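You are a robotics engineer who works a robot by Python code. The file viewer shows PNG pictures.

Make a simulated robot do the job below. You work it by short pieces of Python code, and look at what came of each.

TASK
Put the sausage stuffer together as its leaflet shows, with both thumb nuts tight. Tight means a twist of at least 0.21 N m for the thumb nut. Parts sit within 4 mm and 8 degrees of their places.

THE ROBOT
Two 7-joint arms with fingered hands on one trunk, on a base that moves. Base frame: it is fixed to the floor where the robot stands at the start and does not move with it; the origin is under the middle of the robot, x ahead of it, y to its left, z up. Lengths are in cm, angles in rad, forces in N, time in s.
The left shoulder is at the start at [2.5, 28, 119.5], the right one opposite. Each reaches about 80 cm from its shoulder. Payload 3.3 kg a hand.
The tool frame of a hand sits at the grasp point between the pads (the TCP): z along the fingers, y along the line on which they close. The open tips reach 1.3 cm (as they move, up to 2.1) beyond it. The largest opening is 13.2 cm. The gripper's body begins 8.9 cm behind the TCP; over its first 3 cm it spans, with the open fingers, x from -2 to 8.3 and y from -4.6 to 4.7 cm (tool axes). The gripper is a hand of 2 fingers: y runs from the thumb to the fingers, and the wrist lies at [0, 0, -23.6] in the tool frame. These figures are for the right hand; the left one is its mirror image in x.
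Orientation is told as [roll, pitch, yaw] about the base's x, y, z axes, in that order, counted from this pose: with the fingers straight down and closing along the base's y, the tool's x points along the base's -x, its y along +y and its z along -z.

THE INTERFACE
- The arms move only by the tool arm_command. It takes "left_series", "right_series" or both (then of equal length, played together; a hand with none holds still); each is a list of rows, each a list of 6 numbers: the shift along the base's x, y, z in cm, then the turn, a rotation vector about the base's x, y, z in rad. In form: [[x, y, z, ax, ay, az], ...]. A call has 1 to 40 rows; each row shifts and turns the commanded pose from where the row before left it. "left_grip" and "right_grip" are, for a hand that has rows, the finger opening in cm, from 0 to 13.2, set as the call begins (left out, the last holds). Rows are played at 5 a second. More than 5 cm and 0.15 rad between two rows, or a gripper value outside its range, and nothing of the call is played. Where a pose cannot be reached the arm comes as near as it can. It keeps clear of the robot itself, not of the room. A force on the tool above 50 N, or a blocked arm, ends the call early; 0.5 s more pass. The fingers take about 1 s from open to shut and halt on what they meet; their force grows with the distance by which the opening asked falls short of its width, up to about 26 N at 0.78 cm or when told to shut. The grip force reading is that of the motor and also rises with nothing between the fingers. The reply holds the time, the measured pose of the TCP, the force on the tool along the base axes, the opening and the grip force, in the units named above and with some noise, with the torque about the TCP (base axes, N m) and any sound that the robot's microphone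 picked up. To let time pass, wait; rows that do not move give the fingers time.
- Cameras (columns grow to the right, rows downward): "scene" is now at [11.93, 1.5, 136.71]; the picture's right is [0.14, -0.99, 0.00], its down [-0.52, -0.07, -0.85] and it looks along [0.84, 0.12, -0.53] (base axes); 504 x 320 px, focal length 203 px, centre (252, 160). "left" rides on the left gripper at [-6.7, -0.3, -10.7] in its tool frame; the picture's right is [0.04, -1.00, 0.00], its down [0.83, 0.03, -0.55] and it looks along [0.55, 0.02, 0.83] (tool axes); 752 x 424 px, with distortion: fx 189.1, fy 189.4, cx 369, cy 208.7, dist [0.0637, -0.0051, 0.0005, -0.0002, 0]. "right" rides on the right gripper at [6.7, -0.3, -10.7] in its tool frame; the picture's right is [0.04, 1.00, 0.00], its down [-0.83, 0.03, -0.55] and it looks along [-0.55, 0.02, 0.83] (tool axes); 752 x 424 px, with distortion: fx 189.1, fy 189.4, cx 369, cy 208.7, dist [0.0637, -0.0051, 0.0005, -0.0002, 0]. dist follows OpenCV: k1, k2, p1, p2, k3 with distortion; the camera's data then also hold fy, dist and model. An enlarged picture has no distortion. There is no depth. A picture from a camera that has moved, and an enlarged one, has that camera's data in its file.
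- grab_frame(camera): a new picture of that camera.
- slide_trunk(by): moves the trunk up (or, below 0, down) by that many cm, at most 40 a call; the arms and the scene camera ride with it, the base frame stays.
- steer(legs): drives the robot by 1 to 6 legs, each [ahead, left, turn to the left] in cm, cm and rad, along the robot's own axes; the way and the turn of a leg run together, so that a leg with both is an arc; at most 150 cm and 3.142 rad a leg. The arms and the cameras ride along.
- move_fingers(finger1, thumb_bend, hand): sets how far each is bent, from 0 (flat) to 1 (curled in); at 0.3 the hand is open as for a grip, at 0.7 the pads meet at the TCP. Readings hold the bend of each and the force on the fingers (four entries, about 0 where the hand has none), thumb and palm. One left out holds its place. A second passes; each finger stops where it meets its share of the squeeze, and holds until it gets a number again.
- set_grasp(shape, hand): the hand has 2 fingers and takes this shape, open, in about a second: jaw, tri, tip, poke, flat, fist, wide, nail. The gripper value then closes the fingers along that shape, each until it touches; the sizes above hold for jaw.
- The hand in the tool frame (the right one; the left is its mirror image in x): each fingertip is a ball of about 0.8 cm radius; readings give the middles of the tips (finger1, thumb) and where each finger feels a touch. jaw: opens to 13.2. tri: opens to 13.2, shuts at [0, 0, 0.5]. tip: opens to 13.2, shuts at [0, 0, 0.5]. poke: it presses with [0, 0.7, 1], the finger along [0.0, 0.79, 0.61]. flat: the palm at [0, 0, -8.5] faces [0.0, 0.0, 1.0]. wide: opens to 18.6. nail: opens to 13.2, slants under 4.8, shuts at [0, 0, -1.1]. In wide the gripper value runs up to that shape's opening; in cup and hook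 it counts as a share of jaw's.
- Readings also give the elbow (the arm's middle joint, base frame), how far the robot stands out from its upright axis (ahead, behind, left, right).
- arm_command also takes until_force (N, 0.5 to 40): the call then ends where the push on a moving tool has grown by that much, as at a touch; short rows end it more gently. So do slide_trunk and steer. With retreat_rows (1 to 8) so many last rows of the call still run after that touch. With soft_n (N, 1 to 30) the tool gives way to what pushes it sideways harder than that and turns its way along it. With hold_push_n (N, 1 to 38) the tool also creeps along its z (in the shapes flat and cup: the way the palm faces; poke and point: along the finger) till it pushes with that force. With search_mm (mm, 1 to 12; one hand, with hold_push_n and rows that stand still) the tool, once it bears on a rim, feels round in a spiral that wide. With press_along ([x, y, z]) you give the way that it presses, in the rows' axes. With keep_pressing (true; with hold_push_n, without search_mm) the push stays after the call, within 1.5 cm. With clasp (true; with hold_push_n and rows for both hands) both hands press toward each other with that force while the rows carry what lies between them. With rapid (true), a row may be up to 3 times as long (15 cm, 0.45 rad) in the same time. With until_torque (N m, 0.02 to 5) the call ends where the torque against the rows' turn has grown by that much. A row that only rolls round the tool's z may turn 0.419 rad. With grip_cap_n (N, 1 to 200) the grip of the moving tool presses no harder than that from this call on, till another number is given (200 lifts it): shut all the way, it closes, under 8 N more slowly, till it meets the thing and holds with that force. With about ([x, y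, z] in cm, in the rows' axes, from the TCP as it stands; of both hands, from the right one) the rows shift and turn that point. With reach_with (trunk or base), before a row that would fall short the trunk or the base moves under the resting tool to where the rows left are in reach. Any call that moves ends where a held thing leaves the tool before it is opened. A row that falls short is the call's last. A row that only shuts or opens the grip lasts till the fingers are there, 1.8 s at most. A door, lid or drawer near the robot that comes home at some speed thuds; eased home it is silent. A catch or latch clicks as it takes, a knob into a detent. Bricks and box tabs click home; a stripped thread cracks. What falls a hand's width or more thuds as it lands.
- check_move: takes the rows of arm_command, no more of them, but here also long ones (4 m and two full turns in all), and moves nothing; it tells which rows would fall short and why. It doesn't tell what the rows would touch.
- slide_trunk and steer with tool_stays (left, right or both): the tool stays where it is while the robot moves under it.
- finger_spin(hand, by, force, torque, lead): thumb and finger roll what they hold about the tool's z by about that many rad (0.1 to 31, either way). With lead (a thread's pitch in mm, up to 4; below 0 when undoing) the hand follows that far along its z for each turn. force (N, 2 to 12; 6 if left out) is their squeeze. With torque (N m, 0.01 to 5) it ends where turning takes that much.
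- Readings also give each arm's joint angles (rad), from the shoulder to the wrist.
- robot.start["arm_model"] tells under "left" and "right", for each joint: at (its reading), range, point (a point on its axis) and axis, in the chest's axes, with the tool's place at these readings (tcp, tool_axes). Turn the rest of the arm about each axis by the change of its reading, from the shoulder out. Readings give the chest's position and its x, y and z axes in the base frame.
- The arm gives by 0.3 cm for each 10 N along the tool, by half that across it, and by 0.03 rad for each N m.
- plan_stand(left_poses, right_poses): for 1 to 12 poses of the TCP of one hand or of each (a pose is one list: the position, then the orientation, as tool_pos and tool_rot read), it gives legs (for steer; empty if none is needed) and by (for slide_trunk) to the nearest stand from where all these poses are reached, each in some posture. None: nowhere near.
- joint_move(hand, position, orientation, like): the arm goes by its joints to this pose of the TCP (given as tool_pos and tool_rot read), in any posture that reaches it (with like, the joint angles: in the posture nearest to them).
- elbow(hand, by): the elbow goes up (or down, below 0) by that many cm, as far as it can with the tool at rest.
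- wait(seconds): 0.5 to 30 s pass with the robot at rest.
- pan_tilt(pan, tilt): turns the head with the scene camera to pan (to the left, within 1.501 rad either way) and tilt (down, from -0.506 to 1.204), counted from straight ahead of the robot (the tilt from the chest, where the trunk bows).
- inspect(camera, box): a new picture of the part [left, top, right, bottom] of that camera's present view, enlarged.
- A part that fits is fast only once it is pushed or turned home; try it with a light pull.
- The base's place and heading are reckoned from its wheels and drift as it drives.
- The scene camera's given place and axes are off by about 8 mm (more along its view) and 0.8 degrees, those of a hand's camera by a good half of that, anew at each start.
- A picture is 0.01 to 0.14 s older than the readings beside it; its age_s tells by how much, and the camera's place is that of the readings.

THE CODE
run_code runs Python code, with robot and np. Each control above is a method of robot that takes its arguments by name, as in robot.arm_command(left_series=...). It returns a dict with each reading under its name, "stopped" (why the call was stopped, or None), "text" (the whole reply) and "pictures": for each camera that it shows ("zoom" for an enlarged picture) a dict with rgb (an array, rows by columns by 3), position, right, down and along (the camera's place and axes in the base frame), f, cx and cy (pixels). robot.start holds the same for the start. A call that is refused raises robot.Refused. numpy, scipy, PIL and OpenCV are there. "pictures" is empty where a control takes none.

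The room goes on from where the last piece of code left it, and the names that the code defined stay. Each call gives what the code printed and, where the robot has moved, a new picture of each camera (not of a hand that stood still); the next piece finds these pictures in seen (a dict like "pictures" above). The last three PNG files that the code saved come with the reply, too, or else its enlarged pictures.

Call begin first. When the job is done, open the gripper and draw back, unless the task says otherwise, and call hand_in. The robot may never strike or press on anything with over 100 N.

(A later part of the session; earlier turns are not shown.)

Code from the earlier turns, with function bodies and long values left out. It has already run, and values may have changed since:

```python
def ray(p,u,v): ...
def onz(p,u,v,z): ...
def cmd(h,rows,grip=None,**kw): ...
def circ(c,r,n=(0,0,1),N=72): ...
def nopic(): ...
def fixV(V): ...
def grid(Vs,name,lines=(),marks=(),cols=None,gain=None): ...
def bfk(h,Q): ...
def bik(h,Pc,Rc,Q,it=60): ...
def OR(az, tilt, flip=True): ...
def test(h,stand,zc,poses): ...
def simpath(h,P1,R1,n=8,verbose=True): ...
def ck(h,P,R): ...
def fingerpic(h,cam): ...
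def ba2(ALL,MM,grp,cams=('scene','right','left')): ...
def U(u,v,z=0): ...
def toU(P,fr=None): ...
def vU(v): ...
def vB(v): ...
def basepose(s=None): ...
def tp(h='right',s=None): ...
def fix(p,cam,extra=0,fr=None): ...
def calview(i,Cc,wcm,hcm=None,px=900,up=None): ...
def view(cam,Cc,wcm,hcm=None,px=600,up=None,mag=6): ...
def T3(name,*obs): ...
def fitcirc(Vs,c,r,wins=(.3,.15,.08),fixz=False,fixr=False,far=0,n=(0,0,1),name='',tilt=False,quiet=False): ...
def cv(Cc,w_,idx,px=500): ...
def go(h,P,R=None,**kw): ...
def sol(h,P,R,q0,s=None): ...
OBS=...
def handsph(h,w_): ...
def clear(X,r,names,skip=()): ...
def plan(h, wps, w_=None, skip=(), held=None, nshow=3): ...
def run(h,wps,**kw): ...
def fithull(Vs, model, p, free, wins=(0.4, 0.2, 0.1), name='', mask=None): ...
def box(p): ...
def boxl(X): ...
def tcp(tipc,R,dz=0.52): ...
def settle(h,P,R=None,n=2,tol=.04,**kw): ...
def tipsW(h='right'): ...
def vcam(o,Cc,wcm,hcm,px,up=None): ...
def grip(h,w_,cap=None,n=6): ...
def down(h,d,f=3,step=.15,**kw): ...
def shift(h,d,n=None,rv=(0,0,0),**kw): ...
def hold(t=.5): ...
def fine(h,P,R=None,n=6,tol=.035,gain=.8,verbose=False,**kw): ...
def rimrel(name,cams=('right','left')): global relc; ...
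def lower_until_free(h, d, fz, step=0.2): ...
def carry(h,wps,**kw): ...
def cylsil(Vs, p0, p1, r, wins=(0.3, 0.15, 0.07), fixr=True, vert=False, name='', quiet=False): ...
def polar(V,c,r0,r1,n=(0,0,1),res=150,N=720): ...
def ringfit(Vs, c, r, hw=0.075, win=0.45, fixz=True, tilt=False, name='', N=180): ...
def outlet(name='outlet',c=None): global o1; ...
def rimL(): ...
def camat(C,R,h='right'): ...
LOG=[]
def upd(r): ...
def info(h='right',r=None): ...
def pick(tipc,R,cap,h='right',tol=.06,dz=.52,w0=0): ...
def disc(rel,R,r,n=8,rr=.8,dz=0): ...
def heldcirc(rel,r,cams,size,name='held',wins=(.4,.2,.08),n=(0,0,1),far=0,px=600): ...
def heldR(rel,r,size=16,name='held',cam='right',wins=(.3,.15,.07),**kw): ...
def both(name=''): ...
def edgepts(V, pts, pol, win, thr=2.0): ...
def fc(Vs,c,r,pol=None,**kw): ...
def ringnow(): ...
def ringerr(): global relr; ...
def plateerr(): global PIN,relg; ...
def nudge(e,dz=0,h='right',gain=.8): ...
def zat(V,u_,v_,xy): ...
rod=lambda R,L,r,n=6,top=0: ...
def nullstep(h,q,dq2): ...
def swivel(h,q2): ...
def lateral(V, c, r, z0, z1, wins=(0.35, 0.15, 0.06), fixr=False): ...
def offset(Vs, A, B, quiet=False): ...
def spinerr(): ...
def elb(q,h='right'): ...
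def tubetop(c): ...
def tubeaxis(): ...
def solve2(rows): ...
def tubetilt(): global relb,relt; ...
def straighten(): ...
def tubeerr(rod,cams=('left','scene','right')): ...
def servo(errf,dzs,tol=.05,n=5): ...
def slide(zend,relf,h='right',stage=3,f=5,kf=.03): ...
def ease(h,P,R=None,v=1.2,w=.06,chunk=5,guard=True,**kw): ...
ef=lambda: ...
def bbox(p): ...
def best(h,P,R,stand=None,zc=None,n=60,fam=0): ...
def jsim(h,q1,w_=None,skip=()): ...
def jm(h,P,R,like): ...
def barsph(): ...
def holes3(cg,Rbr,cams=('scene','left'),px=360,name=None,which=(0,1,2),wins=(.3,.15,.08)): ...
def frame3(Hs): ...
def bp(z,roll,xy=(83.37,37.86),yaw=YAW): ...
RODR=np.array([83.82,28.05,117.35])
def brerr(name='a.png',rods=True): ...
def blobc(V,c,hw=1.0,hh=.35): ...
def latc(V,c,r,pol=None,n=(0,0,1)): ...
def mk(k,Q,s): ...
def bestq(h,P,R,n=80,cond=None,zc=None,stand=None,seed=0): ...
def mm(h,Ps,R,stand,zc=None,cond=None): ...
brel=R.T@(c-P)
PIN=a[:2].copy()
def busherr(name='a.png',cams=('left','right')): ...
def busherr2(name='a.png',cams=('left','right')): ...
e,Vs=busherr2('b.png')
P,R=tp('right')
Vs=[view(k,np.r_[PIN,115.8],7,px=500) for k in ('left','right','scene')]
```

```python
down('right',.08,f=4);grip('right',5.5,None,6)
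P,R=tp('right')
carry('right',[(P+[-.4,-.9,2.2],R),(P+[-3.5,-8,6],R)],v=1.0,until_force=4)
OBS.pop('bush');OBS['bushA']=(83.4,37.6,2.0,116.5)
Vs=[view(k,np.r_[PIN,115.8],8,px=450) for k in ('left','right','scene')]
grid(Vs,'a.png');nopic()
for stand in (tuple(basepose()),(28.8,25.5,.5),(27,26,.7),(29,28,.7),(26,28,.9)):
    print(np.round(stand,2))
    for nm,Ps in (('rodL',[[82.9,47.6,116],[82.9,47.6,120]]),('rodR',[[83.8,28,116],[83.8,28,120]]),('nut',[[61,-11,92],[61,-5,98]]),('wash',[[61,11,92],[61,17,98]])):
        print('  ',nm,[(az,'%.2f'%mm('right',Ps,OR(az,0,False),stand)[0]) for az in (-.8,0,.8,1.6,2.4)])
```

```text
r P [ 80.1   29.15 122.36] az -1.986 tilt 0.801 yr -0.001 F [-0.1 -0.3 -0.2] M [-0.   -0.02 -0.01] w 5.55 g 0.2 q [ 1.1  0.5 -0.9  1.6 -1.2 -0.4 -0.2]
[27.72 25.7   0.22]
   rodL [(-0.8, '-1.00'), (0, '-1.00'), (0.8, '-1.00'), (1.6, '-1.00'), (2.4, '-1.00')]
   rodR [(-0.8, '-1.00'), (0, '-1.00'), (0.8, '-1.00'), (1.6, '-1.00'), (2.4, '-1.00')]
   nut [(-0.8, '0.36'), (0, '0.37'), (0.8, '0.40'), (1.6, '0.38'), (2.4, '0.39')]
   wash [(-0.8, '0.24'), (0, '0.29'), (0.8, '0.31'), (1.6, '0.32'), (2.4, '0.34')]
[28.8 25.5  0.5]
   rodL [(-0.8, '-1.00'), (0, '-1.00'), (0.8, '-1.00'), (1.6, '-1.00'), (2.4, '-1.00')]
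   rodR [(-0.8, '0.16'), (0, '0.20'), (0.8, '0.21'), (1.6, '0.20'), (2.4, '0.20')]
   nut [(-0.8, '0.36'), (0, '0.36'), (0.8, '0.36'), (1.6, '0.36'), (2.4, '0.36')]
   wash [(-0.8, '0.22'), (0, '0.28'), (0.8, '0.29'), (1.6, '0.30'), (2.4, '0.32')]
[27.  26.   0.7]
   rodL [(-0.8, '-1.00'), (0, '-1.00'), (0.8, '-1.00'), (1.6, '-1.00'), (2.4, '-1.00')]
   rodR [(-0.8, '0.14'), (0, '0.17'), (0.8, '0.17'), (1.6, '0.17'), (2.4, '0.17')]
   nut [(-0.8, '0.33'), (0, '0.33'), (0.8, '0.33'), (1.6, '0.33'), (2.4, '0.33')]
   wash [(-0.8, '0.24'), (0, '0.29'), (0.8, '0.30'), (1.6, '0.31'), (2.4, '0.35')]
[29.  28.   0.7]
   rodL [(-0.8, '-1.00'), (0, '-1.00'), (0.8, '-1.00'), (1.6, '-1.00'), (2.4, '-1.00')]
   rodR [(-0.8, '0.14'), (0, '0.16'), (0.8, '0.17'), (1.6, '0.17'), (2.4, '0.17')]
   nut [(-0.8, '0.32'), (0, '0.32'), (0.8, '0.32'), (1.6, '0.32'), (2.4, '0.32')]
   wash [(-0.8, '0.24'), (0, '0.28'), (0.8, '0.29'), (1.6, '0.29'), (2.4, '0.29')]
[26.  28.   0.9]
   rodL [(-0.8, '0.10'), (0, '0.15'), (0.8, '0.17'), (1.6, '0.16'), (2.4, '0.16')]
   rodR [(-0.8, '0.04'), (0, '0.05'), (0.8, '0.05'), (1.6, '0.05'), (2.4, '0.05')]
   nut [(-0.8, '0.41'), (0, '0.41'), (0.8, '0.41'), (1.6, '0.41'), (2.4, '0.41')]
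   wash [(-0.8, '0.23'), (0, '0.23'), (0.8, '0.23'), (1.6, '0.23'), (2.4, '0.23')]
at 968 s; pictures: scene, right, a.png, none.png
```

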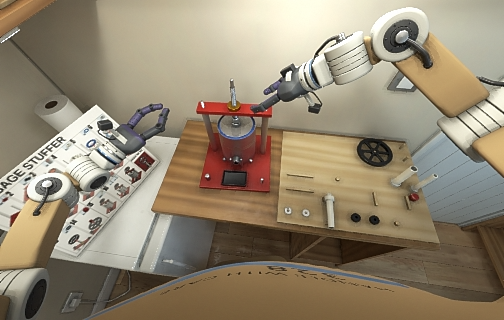

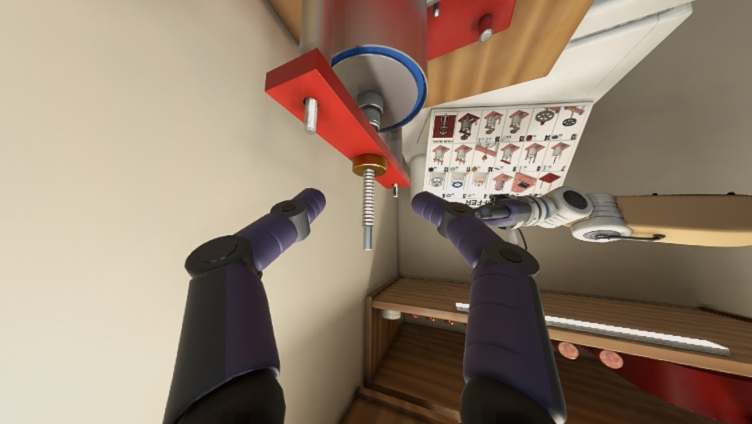

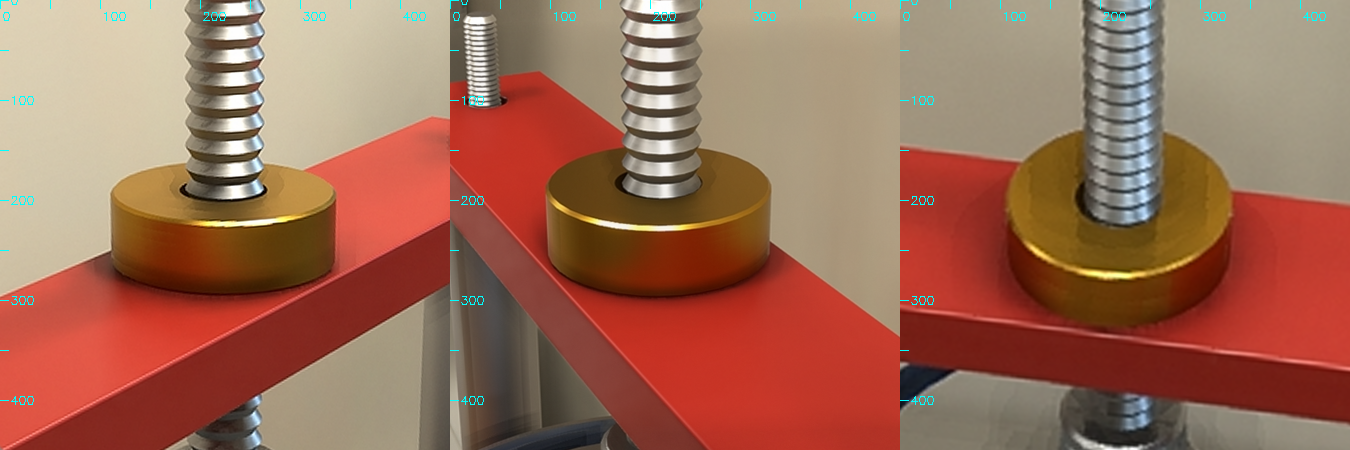

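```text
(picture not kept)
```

```python
stand=tuple(basepose())
for tl in (.6,.75):
    print(tl)
    for nm,Ps in (('rodL',[[82.9,47.6,116],[82.9,47.6,120]]),('rodR',[[83.8,28,116],[83.8,28,120]]),('wash',[[61,11,92],[61,17,98]])):
        print('  ',nm,[(az,'%.2f'%mm('right',Ps,OR(az,tl,False),stand)[0]) for az in (.2,.5,.8,1.1,1.4)])
Vs=[view(k,[60.7,14.2,91.6],12,7,px=700) for k in ('left','scene')]
grid(Vs,'a.png',cols=1);nopic()
```

```text
0.6
   rodL [(0.2, '-1.00'), (0.5, '-1.00'), (0.8, '-1.00'), (1.1, '-1.00'), (1.4, '-1.00')]
   rodR [(0.2, '0.24'), (0.5, '0.41'), (0.8, '0.53'), (1.1, '0.60'), (1.4, '0.61')]
   wash [(0.2, '0.34'), (0.5, '0.49'), (0.8, '0.49'), (1.1, '0.57'), (1.4, '0.66')]
0.75
   rodL [(0.2, '-1.00'), (0.5, '-1.00'), (0.8, '-1.00'), (1.1, '-1.00'), (1.4, '-1.00')]
   rodR [(0.2, '0.27'), (0.5, '0.48'), (0.8, '0.67'), (1.1, '0.76'), (1.4, '0.75')]
   wash [(0.2, '0.51'), (0.5, '0.54'), (0.8, '0.52'), (1.1, '0.61'), (1.4, '0.72')]
at 968 s; pictures: a.png, none.png
```

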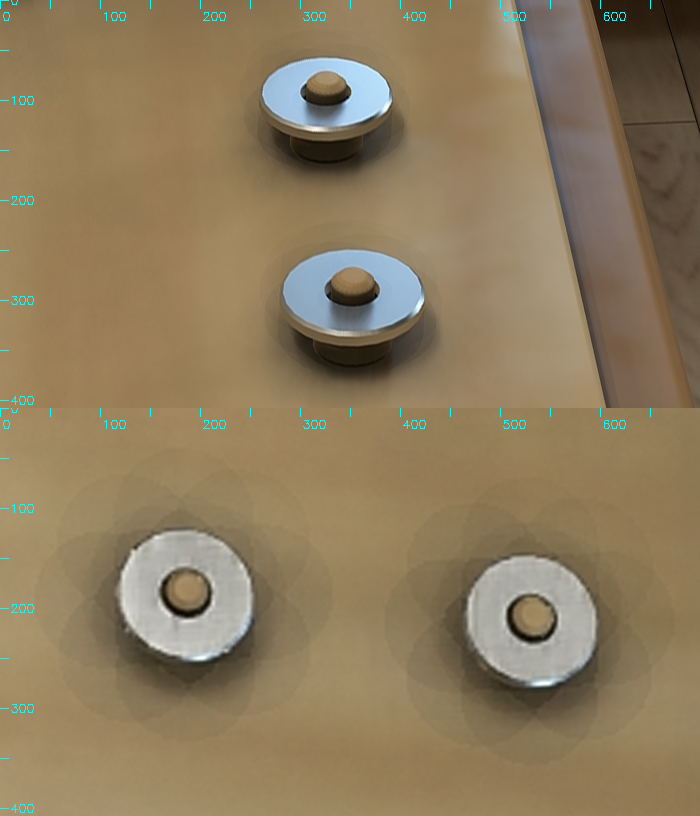

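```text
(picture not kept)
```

```python
for stand in ((24,24,.8),(26,26,.8),(28,28,.8),(23,24,1.0),(25,27,1.0),(22,26,1.15),(24,29,1.15)):
    out=[]
    for nm,Ps in (('rodL',[[82.9,47.6,116],[82.9,47.6,120]]),('rodR',[[83.8,28,116],[83.8,28,120]]),('nut',[[61,-11,92],[61,-5,98]])):
        m,q=mm('right',Ps,OR(1.0,0,False),stand);out.append('%s %.2f %s'%(nm,m,q.round(1)))
    print(stand,' | '.join(out))
    out=[]
    for nm,Ps,azs in (('rodL',[[82.9,47.6,116],[82.9,47.6,120]],(.4,.7)),('rodR',[[83.8,28,116],[83.8,28,120]],(.8,1.3)),('wash',[[61,11,92],[61,17,98]],(1.3,1.8))):
        out.append(nm+' '+' '.join('%.2f'%mm('right',Ps,OR(az,.55,False),stand)[0] for az in azs))
    print('      tilt .55:',' | '.join(out))
```

```text
(24, 24, 0.8) rodL -1.00 [ 1.7 -0.   2.6  0.3  0.4  1.3  1.8] | rodR 0.14 [ 1.9  0.7 -2.1  1.3 -1.3  0.3  0.4] | nut 0.35 [ 0.2  1.7 -1.6  2.2 -0.2 -0.5 -0.1]
      tilt .55: rodL 0.22 0.33 | rodR 0.30 0.45 | wash 0.35 0.49
(26, 26, 0.8) rodL -1.00 [ 1.7 -0.   2.6  0.5  0.9  1.   2.2] | rodR 0.14 [ 2.   0.8 -2.1  1.5 -1.3  0.3  0.5] | nut 0.34 [-0.3  1.7 -1.3  2.2  0.  -0.5 -0.2]
      tilt .55: rodL 0.22 0.31 | rodR 0.32 0.50 | wash 0.32 0.42
(28, 28, 0.8) rodL -1.00 [ 1.7 -0.2  2.4  0.7  1.1  0.7  2.3] | rodR 0.12 [ 2.   0.9 -2.1  1.7 -1.3  0.3  0.6] | nut 0.35 [-0.5  1.7 -1.3  2.2  0.2 -0.5 -0.3]
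      tilt .55: rodL 0.21 0.29 | rodR 0.23 0.42 | wash 0.30 0.39
(23, 24, 1.0) rodL 0.09 [ 1.8  0.3 -2.5  0.6 -1.2  0.8  0.4] | rodR 0.29 [-0.7  2.3  0.3  1.7 -0.9  0.4  0.6] | nut 0.40 [-0.5  1.6 -1.5  2.1  0.4 -0.5 -0.2]
      tilt .55: rodL 0.18 0.26 | rodR 0.30 0.49 | wash 0.34 0.43
(25, 27, 1.0) rodL 0.16 [ 1.9  0.5 -2.2  1.  -1.3  0.5  0.5] | rodR 0.38 [-0.6  2.2  0.2  1.8 -1.   0.4  0.6] | nut 0.44 [-0.5  1.6 -1.6  2.1  0.6 -0.4 -0.3]
      tilt .55: rodL 0.16 0.23 | rodR 0.17 0.38 | wash 0.35 0.43
(22, 26, 1.15) rodL 0.10 [ 1.9  0.8 -2.2  1.1 -1.4  0.4  0.5] | rodR 0.47 [-0.3  2.1 -0.2  1.8 -1.   0.4  0.6] | nut 0.55 [-0.5  1.5 -1.8  2.   0.8 -0.4 -0.2]
      tilt .55: rodL 0.11 0.18 | rodR 0.20 0.43 | wash 0.42 0.50
(24, 29, 1.15) rodL 0.09 [ 2.   0.9 -2.1  1.4 -1.4  0.3  0.6] | rodR 0.48 [-0.   2.1 -0.4  2.  -1.   0.3  0.6] | nut 0.51 [-0.6  1.2 -1.8  1.4  0.9 -0.2  0. ]
      tilt .55: rodL 0.07 0.12 | rodR 0.11 0.35 | wash 0.32 0.53
at 968 s; pictures: none, as the robot has not moved
```

```python
Vs=[view(k,[60.7,11.0,91.7],4.5,px=450) for k in ('left','scene')]
cw,rw=fc(Vs,[60.55,11.0,91.8],1.15,None,name='washer')
Rw=OR(1.35,.6,False);Ph=tcp(cw,Rw)+[0,0,2.5]
wp=[([75,20,119],OR(1.2,.7,False)),([65,12,104],Rw),(Ph,Rw)]
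plan('right',wp+[(Ph-[0,0,2.6],Rw)],w_=4)
grip('right',4.0,None,3)
carry('right',wp,v=2,w=.08)
Vs=[view(k,cw,5,px=450) for k in ('left','scene','right')]
cw,rw=fc(Vs,cw,1.15,None,name='washer')
for i in range(3): fc([Vs[i],Vs[(i+1)%3]],cw,1.15,None,name='pair')
grid(Vs,'a.png',lines=[circ(cw,rw)]);nopic()
```

```text
washer       [60.71 11.05 91.76] r 1.142 med 0.007 n 138 
 -> [ 75.  20. 119.] margin 0.43 [ 1.3  0.9 -1.4  1.9 -0.9 -0.2 -0. ] rodR-tip 3.6; bridge0-tip 5.1; bridge1-tip 6.1
 -> [ 65.  12. 104.] margin 0.50 [ 0.7  1.1 -1.2  2.  -0.7 -0.3 -0.6] bridge0-tip 8.8; tubeR-tip 10.2; rodR-tip 10.3
 -> [60.65 10.76 94.69] margin 0.55 [ 0.3  1.  -1.1  1.8 -0.5 -0.3 -0.9] table-tip 2.6; noz-j1 4.2; pegR-tip 16.0
 -> [60.65 10.76 92.09] margin 0.78 [ 0.3  0.9 -1.1  1.7 -0.5 -0.2 -1. ] table-tip 0.0; noz-j1 2.7; pegR-tip 16.8
  check: every row is in reach
r P [60.59 10.71 94.56] az -1.797 tilt 0.596 yr -0.001 F [ 0.1 -0.8  0. ] M [0.01 0.04 0.02] w 4.00 g 0.1 q [ 0.2  0.9 -1.   1.8 -0.5 -0.3 -1. ]
washer       [60.71 11.05 91.8 ] r 1.151 med 0.010 n 238 
pair         [60.71 11.06 91.81] r 1.149 med 0.009 n 186 
pair         [60.7  11.05 91.78] r 1.154 med 0.010 n 153 
pair         [60.75 10.99 91.8 ] r 1.139 med 0.008 n 157
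at 981 s; pictures: scene, right, a.png, none.png
```

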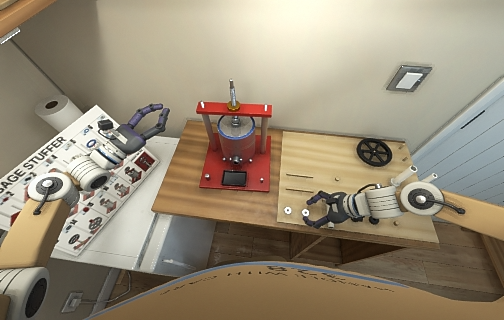

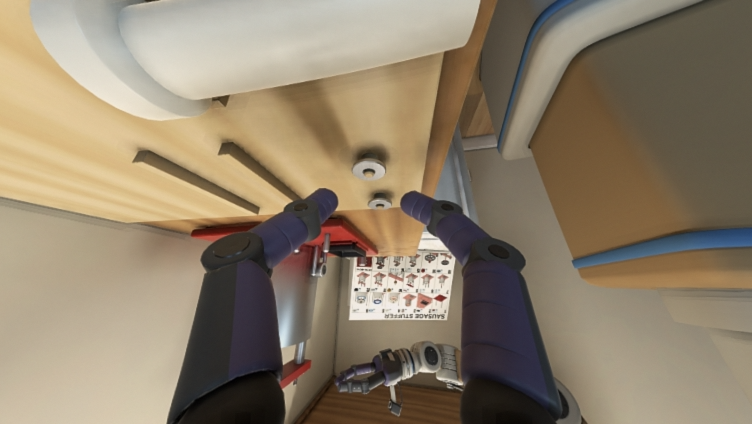

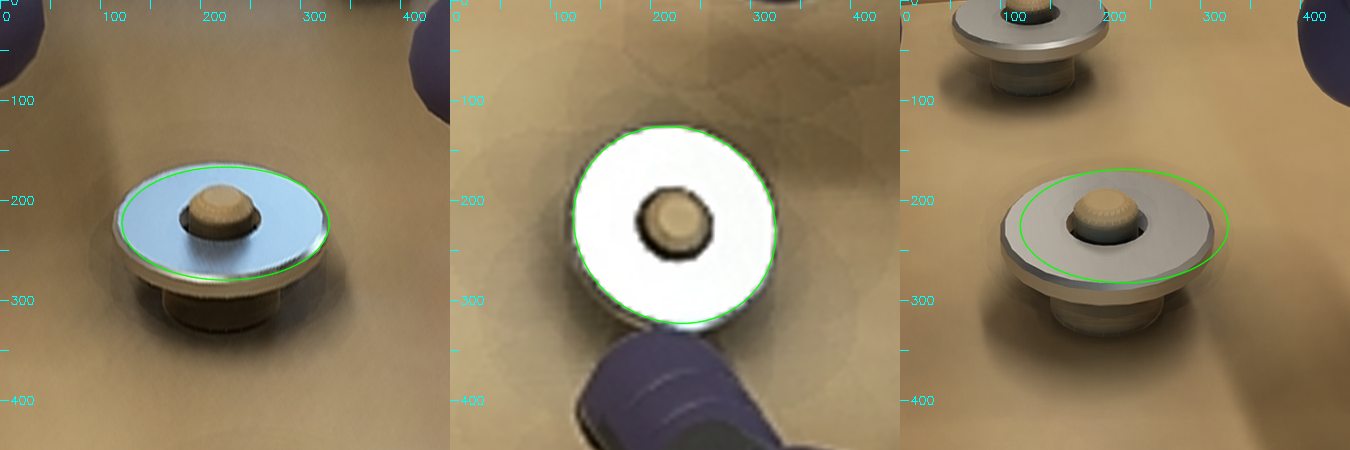

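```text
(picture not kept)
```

```python
tc=np.array([60.58,11.05,91.78])
g=tcp(tc,Rw);P0,_=tp('right');d=g-P0
cmd('right',[np.r_[vB(d/8),0,0,0]]*8+[[0]*6]*2,until_force=3)
print(fine('right',g,None,n=3,tol=.05,gain=.7,until_force=3));info();print(tipsW())
Vs=[view(k,cw,7,px=500) for k in ('left','scene','right')]
T=tipsW()
grid(Vs,'a.png',lines=[circ(cw,rw)],marks=list(T));nopic()
```

```text
>> t=985.3 stopped in row 3 (right hand): the force on the tool changed by as much as was asked; the commanded pose now lies on the row's line, as far along as the tool got
stopped stopped in row 3 (right hand): the force on the tool changed by as much as was asked; the commanded pose now lies on the row's line, as far along as the tool got
[-0.04 -0.03 -0.08]
r P [60.56 10.8  92.29] az -1.796 tilt 0.597 yr 0.001 F [ 0.3 -0.1  2.5] M [0.01 0.02 0.02] w 4.02 g 0.1 q [ 0.2  0.9 -1.   1.7 -0.5 -0.3 -1. ]
[[57.93 11.74 91.91]
 [63.5  10.41 91.9 ]]
at 985 s; pictures: scene, right, a.png, none.png
```

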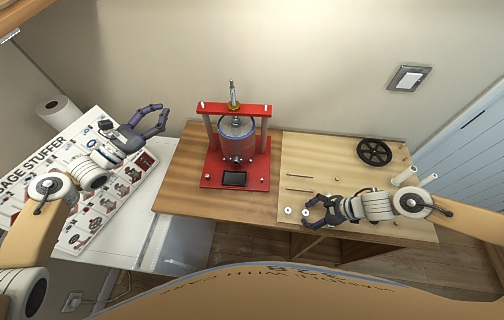

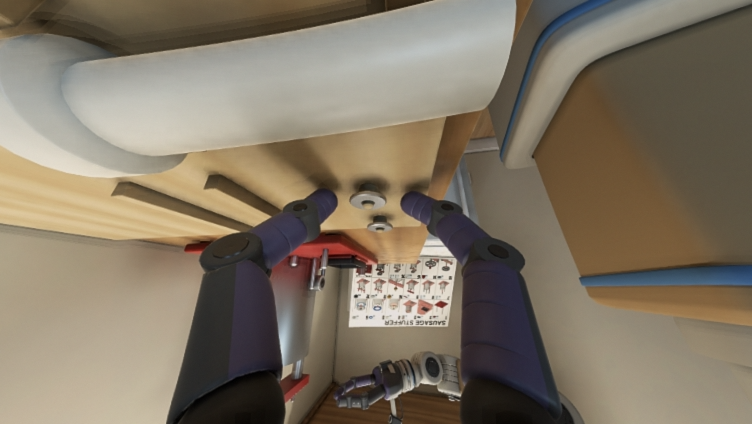

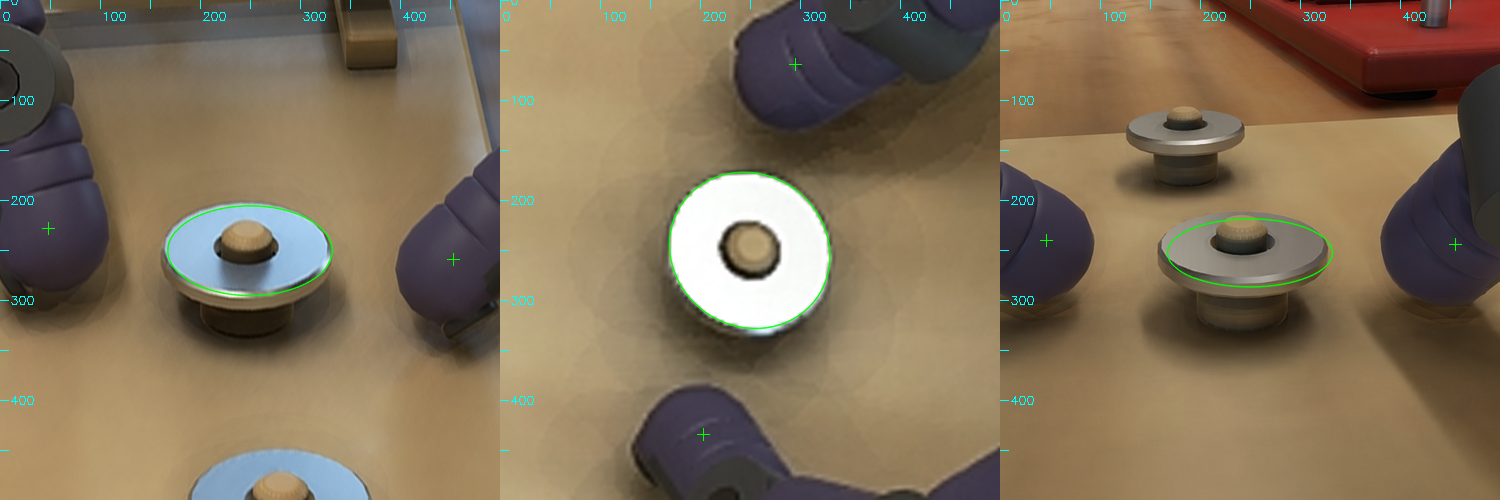

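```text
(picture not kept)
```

```python
cmd('right',[[0,0,.08,0,0,0],[0]*6]);r=grip('right',0,6,10);info();print(r['right_finger forces'],r.get('right_touch'));print(tipsW())
Vs=[view(k,cw,7,px=500) for k in ('left','scene','right')]
grid(Vs,'a.png',lines=[circ(cw,rw)]);nopic()
```

```text
r P [60.61 10.81 92.31] az -1.797 tilt 0.597 yr -0.001 F [-0.8 -0.3  1. ] M [0.   0.   0.02] w 1.83 g 5.8 q [ 0.2  0.9 -1.   1.7 -0.5 -0.3 -1. ]
[5.3, 0.1, 0.0, 0.0, 5.4, 0.1] [[0.09, 1.08, 0.48], [-0.05, -1.11, 0.53]]
[[59.01 11.49 91.93]
 [62.45 10.7  91.88]]
at 989 s; pictures: scene, right, a.png, none.png
```

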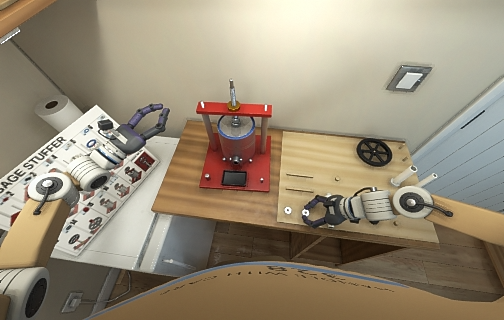

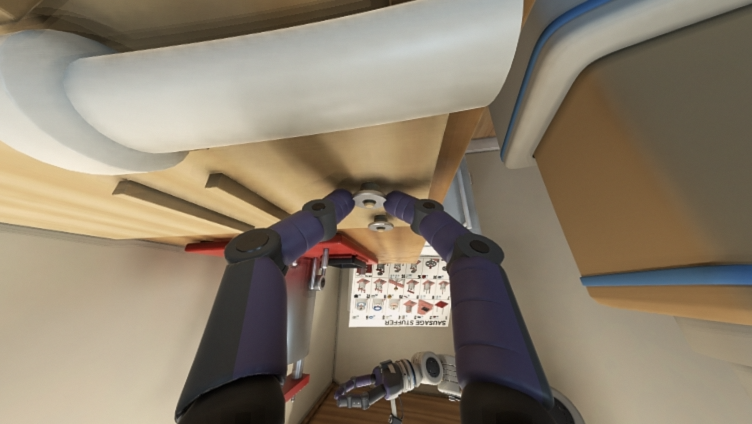

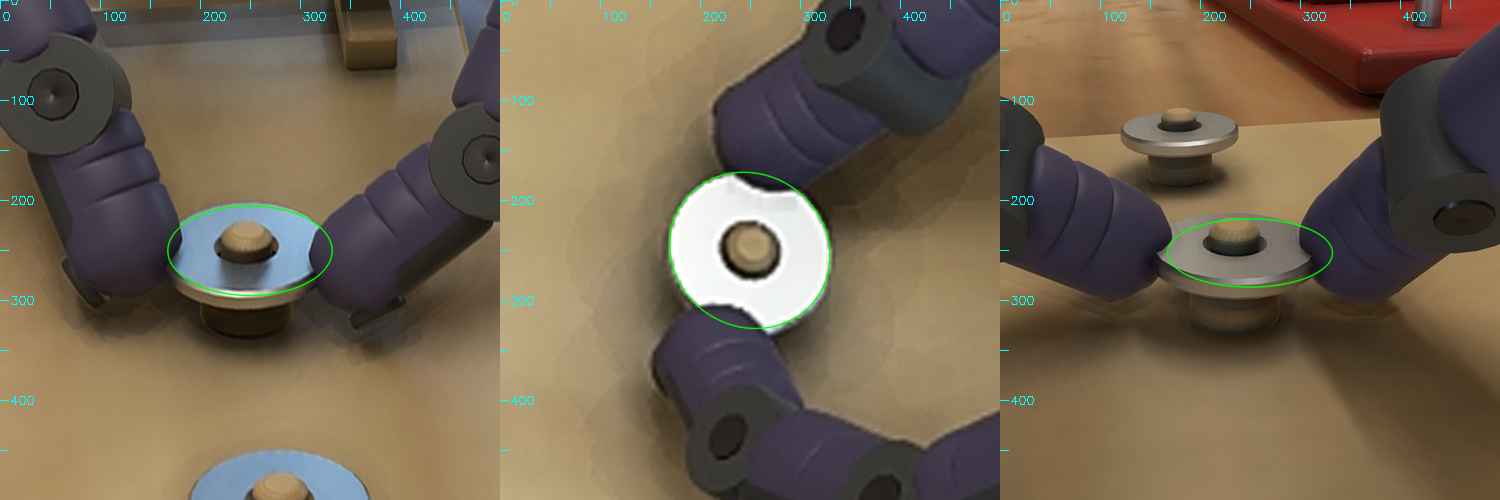

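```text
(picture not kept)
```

```python
shift('right',[0,0,1.6],n=8);hold(.5);info()
P,R=tp('right');c0=cw+[0,0,P[2]-92.31]
Vs=[view(k,c0,6,px=450) for k in ('left','scene','right')]
c,r_=fc(Vs[:2],c0,.45,None,name='hole');wrel=R.T@(c-P);print(wrel)
grid(Vs,'a.png',lines=[circ(c,r_)]);nopic()
```

```text
r P [60.54 10.79 93.92] az -1.797 tilt 0.597 yr -0.001 F [-0.2  0.1  0.8] M [-0.05 -0.04 -0.02] w 1.80 g 5.8 q [ 0.2  0.9 -1.   1.8 -0.5 -0.3 -1. ]
hole         [60.64 10.99 93.4 ] r 0.444 med 0.012 n 188 
[ 0.11 -0.05  0.55]
at 992 s; pictures: scene, right, a.png, none.png
```

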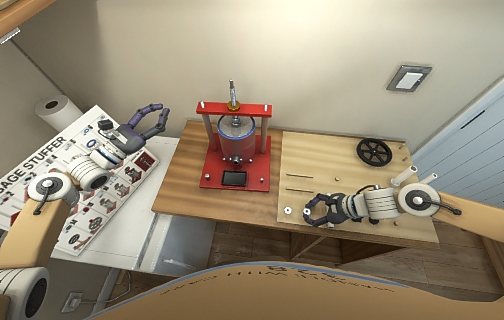

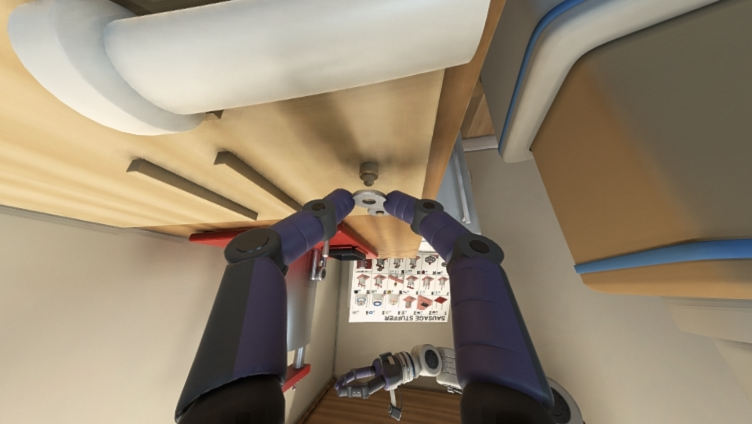

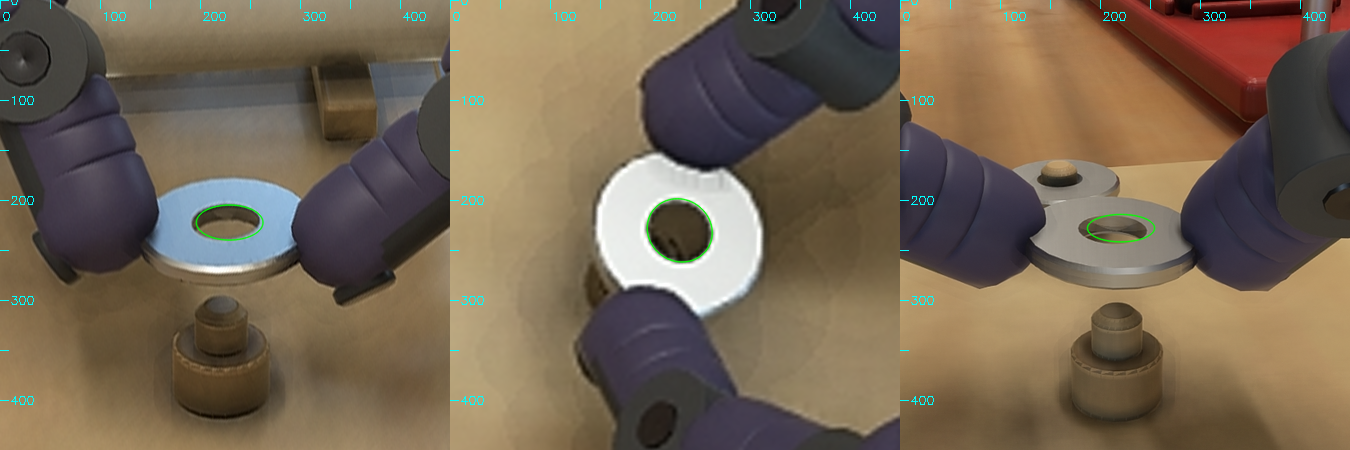

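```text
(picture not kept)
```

```python
Vs=[view(c,RODR+[0,0,-1],6,px=450) for c in ('left','scene')]
a,b,rr=cylsil(Vs,RODR-[0,.2,1.7],RODR-[0,.2,.3],.39,vert=True,name='rodR');RR=a[:2].copy()
Rw2=OR(1.0,.6,False);Pw=np.r_[RR,118.6]-Rw2@wrel
wp=[(P+[0,0,7],Rw),([70,16,112],OR(1.2,.6,False)),([80,23,121],Rw2),(Pw,Rw2)]
plan('right',wp+[(Pw-[0,0,2.2],Rw2)],w_=2)
carry('right',wp,v=1.5,w=.06)
P,R=tp('right');c=P+R@wrel
Vs=[view(k,c-[0,0,.7],5,px=450) for k in ('left','scene','right')]
grid(Vs,'a.png',lines=[circ(c,.45),circ(np.r_[RR,117.35],.3)]);nopic()
```

```text
rodR       [ 83.95  27.89 115.65] [ 83.95  27.89 117.05] r 0.390 med 0.008 n 29
 -> [ 60.54  10.79 100.92] margin 0.49 [ 0.3  1.  -1.   2.  -0.7 -0.3 -0.8] table-tip 3.3; noz-j1 5.0; pegR-tip 17.0
 -> [ 70.  16. 112.] margin 0.44 [ 1.   0.9 -1.3  2.  -0.9 -0.3 -0.1] noz-j2 9.8; table-tip 9.9; bridge0-tip 14.3
 -> [ 80.  23. 121.] margin 0.47 [ 1.6  0.6 -1.6  1.7 -1.  -0.2  0.2] rodR-tip 5.7; bridge0-tip 5.9; shelf-j5 6.8
 -> [ 83.79  27.73 119.12] margin 0.48 [ 1.5  0.4 -1.5  1.4 -1.  -0.1  0.1] rodR-tip 1.0; bridge0-tip 2.7; bridge1-tip 2.8
 -> [ 83.79  27.73 116.92] margin 0.52 [ 1.4  0.4 -1.5  1.3 -0.9 -0.2  0. ] rodR-tip 0.4; bridge0-tip 0.5; bridge1-tip 0.7
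  check: every row is in reach
  >> t=996.9 heard: thud
  >> t=996.9 stopped in row 5 (right hand): the held thing left the tool; the commanded pose is now the measured one
r P [ 65.35  13.65 106.39] az -1.865 tilt 0.602 yr -0.003 F [-0.5 -0.1  0.2] M [ 0.01 -0.03  0.04] w 0.26 g 0.1 q [ 0.5  1.  -0.9  2.1 -0.9 -0.4 -0.5]
at 998 s; pictures: scene, right, a.png, none.png
```

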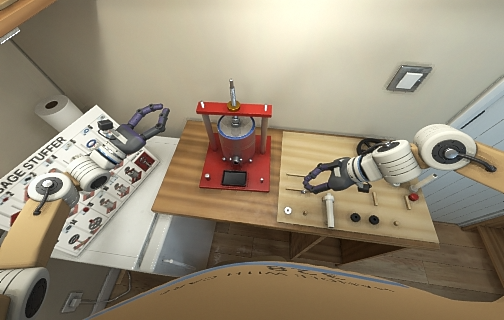

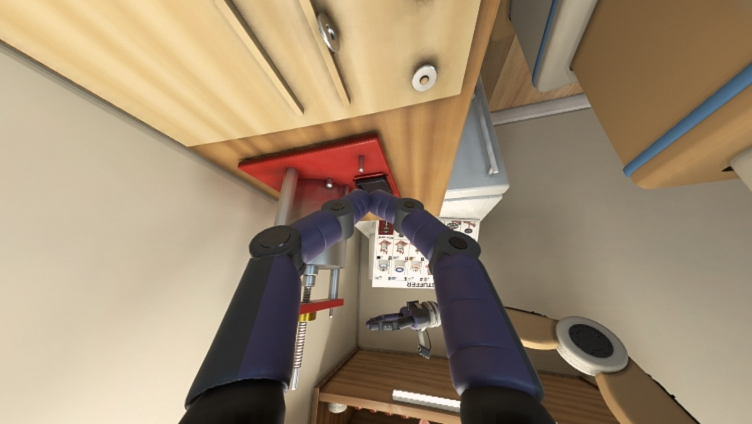

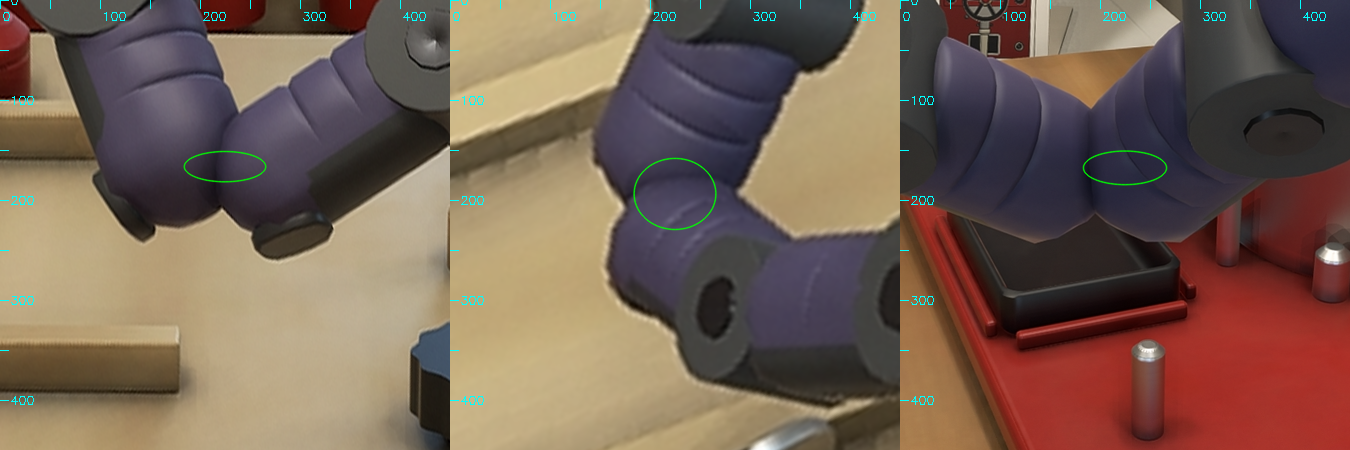

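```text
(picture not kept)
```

```python
for s in LOG[-9:]: print(s['t'],s['right_width'],s['right_grasp_force'],s['right_fingertips'],s['right_tool_pos'][2])
p=fix(robot.grab_frame(camera='right')['pictures']['right'],'right')
cw=onz(p,328,32,91.3);print(cw)
Vs=[view(k,cw,7,px=450) for k in ('left','scene','right')]
grid(Vs,'a.png');nopic()
```

```text
985.3 4.02 0.1 [[-0.06, 2.77, 0.5], [-0.01, -2.95, 0.48]] 92.29
986.0 3.97 0.0 [[0.04, 2.79, 0.57], [-0.01, -2.95, 0.48]] 92.32
989.2 1.83 5.8 [[-0.04, 1.71, 0.49], [-0.01, -1.81, 0.53]] 92.31
991.3 1.8 6.3 [[-0.04, 1.71, 0.49], [-0.01, -1.81, 0.53]] 93.91
991.8 1.8 5.8 [[-0.04, 1.71, 0.49], [-0.01, -1.81, 0.53]] 93.92
992.8 1.8 6.2 [[-0.04, 1.71, 0.49], [-0.01, -1.81, 0.53]] 97.47
994.1 1.93 6.2 [[-0.04, 1.71, 0.49], [-0.02, -1.67, 0.47]] 100.85
995.3 1.94 6.2 [[-0.04, 1.71, 0.49], [-0.02, -1.67, 0.47]] 103.64
996.9 0.26 0.1 [[-0.08, 0.7, 0.48], [0.02, -1.1, 0.47]] 106.39
[68.27 11.55 91.3 ]
at 998 s; pictures: a.png, none.png
```

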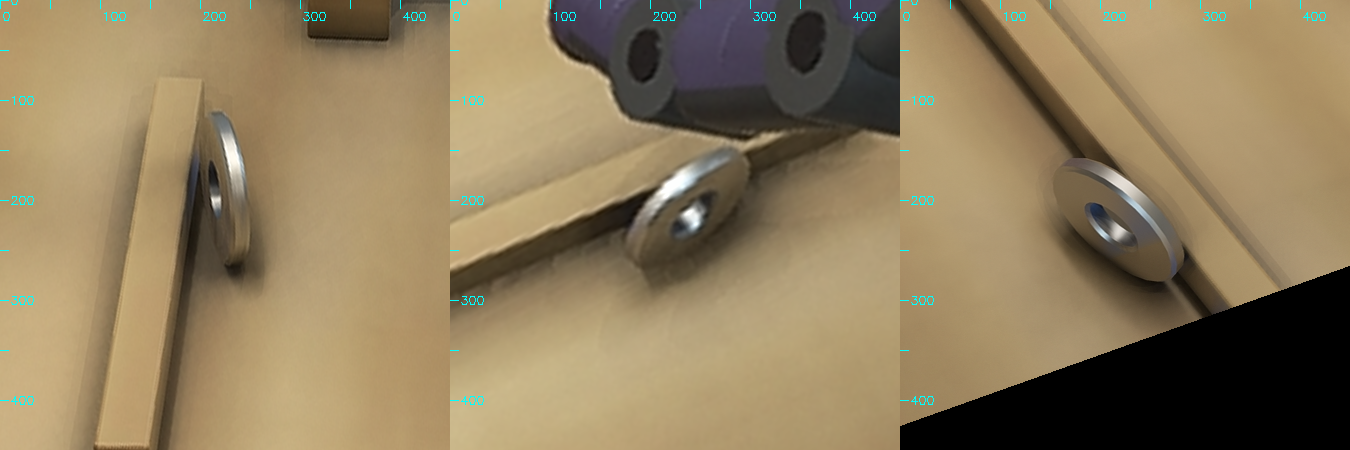

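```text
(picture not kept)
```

```python
hold(2)
carry('right',[([63,4,108],OR(1.2,.4,False))],v=1.5)
Vs=[view(k,cw+[0,0,.4],6,px=450) for k in ('left','scene','right')]
grid(Vs,'a.png');nopic()
```

```text
r P [ 63.16   4.03 107.97] az -1.944 tilt 0.398 yr -0.005 F [-0.4 -0.1  0.4] M [ 0.01 -0.    0.01] w 0.00 g 6.3 q [ 0.6  1.2 -0.9  2.2 -1.1 -0.4 -0.2]
at 1003 s; pictures: scene, right, a.png, none.png
```

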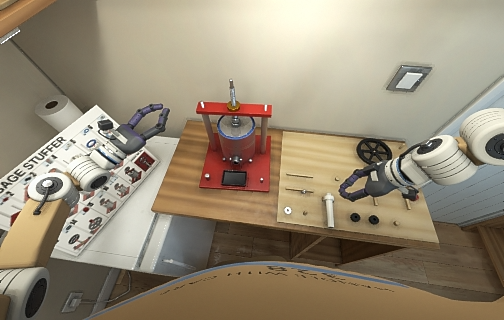

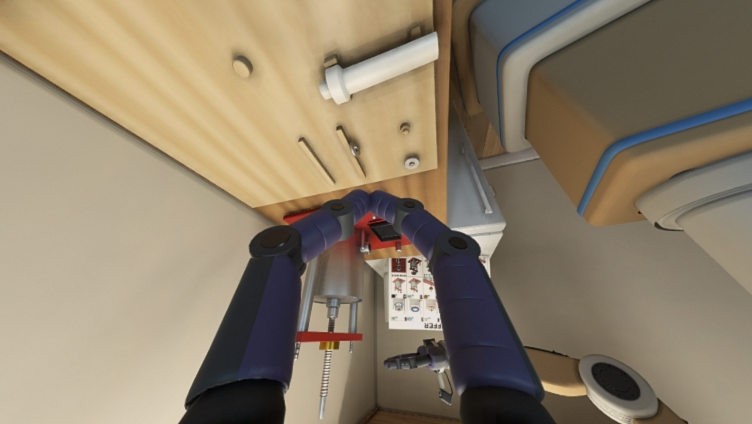

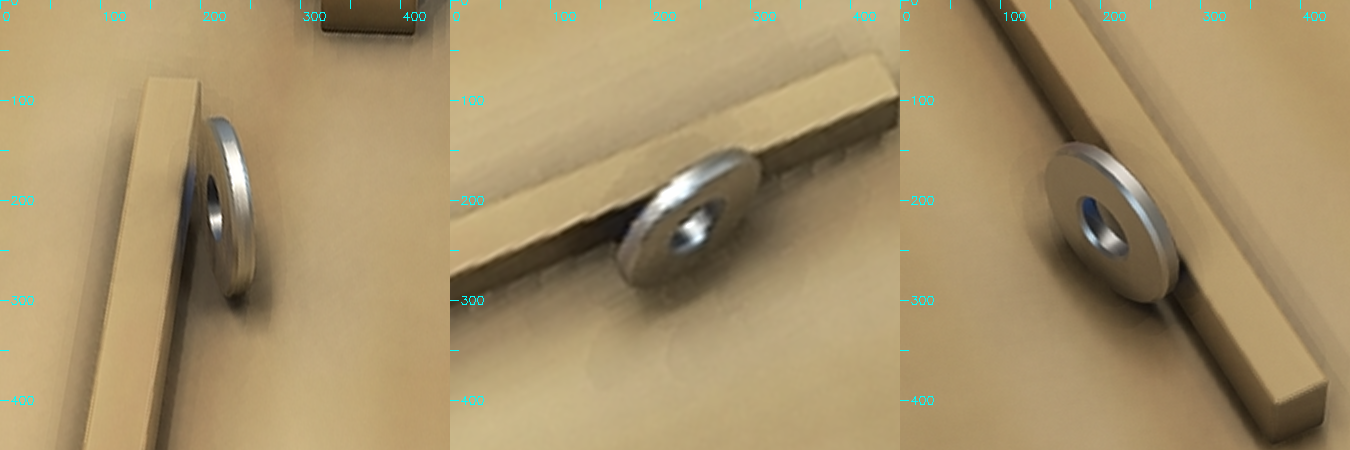

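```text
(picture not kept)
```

```python
def tri3(Vs,uv):
    A=np.zeros((3,3));b=np.zeros(3)
    for V,(u,v) in zip(Vs,uv):
        o,d=ray(V,u,v);d=d/np.linalg.norm(d);M=np.eye(3)-np.outer(d,d);A+=M;b+=M@o
    return np.linalg.solve(A,b)
cw=tri3(Vs,[(225,206),(240,218),(212,222)]);print(cw)
def disc(p,r=1.2,t=.28):
    n=np.array([np.cos(p[3])*np.cos(p[4]),np.sin(p[3])*np.cos(p[4]),np.sin(p[4])])
    return [circ(p[:3]+n*s*t/2,r,n) for s in (1,-1)]
best_=[]
for yaw in (-.3,-.15,0,.15,.3):
    pass
p=np.r_[cw,-.25,-.1]
grid(Vs,'a.png',lines=disc(p));nopic()
print(tri3(Vs[:2],[(170,80),(430,55)]))
```

```text
[68.16 11.45 91.95]
[69.31  7.99 91.78]
at 1003 s; pictures: a.png, none.png
```

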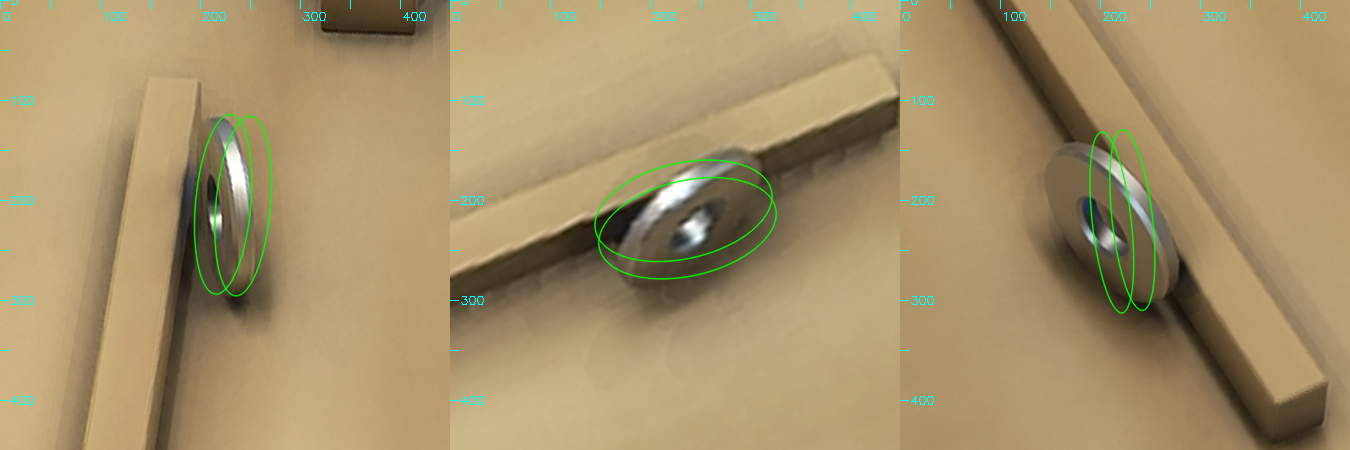

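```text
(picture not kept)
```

```python
n_=np.array([np.cos(.35),np.sin(.35),0]);Rv=OR(.35,.15,False)
t0=np.array([68.2,11.45,93.45])+n_*2.0
wp=[([68,10,101],Rv),(tcp(t0,Rv)+[0,0,2.5],Rv),(tcp(t0,Rv),Rv)]
plan('right',wp+[(tcp(t0-n_*2.6,Rv),Rv)],w_=0)
grip('right',0.2,None,3)
carry('right',wp[:2],v=1.5);ease('right',*wp[2],v=.5,until_force=3);info();print(tipsW())
Vs=[view(k,cw+[0,0,.6],7,px=450) for k in ('left','scene','right')]
grid(Vs,'a.png');nopic()
```

```text
-> [ 68.  10. 101.] margin 0.30 [ 1.2  0.6 -1.8  1.8 -1.1 -0.5  1. ] noz-tip 7.1; table-tip 8.9; pegR-j2 15.7
 -> [70.01 12.11 96.46] margin 0.35 [ 1.1  0.5 -1.7  1.5 -1.1 -0.5  0.8] table-tip 4.3; noz-j2 5.9; pegR-j1 11.6
 -> [70.01 12.11 93.96] margin 0.41 [ 1.   0.5 -1.6  1.4 -1.  -0.5  0.6] table-tip 1.8; noz-mid 4.7; pegR-j1 10.6
 -> [67.56 11.22 93.96] margin 0.41 [ 0.9  0.6 -1.6  1.5 -1.1 -0.6  0.7] table-tip 1.8; noz-mid 3.5; pegR-j1 11.3
  check: every row is in reach
r P [70.24 12.02 96.69] az -2.791 tilt 0.156 yr -0.005 F [-0.4  0.9  0.1] M [ 0.01 -0.01  0.02] w 0.00 g 6.2 q [ 1.   0.5 -1.6  1.5 -1.1 -0.6  0.7]
r P [70.01 12.18 93.82] az -2.792 tilt 0.158 yr 0.005 F [ 0.3  0.6 -0.8] M [0.01 0.01 0.03] w 0.00 g 6.2 q [ 1.   0.5 -1.6  1.4 -1.  -0.6  0.6]
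[[69.9  12.78 93.31]
 [70.28 11.66 93.51]]
at 1016 s; pictures: scene, right, a.png, none.png
```

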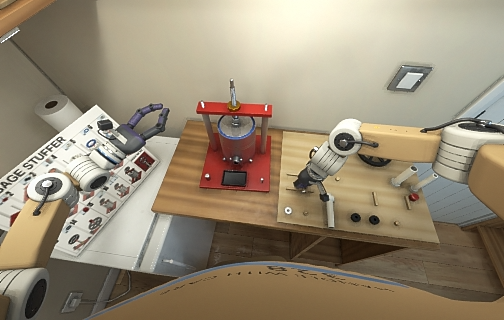

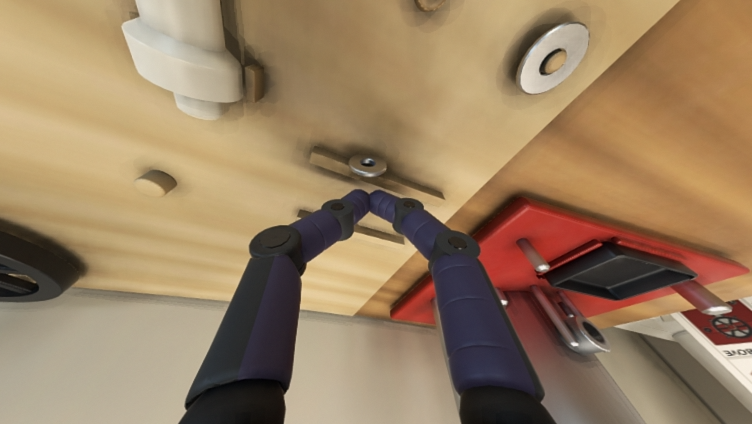

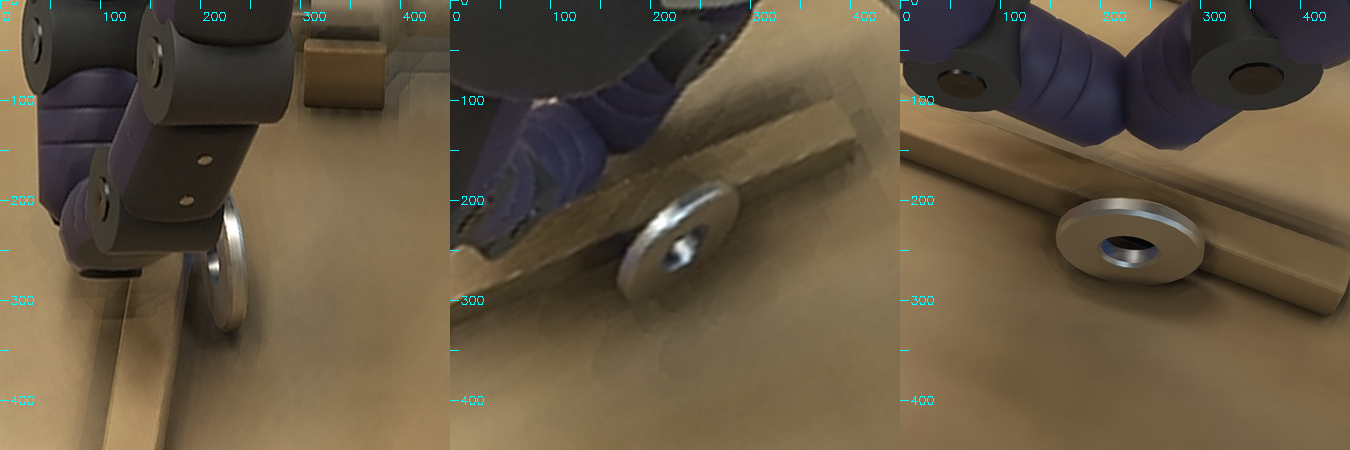

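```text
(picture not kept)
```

```python
cmd('right',[[0,0,-.15,0,0,0]]*2,until_force=3)
r=cmd('right',[np.r_[vB(-n_*.1),0,0,0]]*22,until_force=3);hold(1);info()
shift('right',np.r_[n_[:2]*1.0,2.5],n=4);hold(.5)
Vs=[view(k,cw+[-1,-.3,-.6],8,px=450) for k in ('left','scene','right')]
grid(Vs,'a.png');nopic()
```

```text
r P [67.85 11.49 93.68] az -2.791 tilt 0.147 yr 0.008 F [-0.1  0.   0.3] M [-0.01 -0.02  0.01] w 0.00 g 5.5 q [ 1.   0.6 -1.6  1.5 -1.  -0.6  0.7]
at 1024 s; pictures: scene, right, a.png, none.png
```

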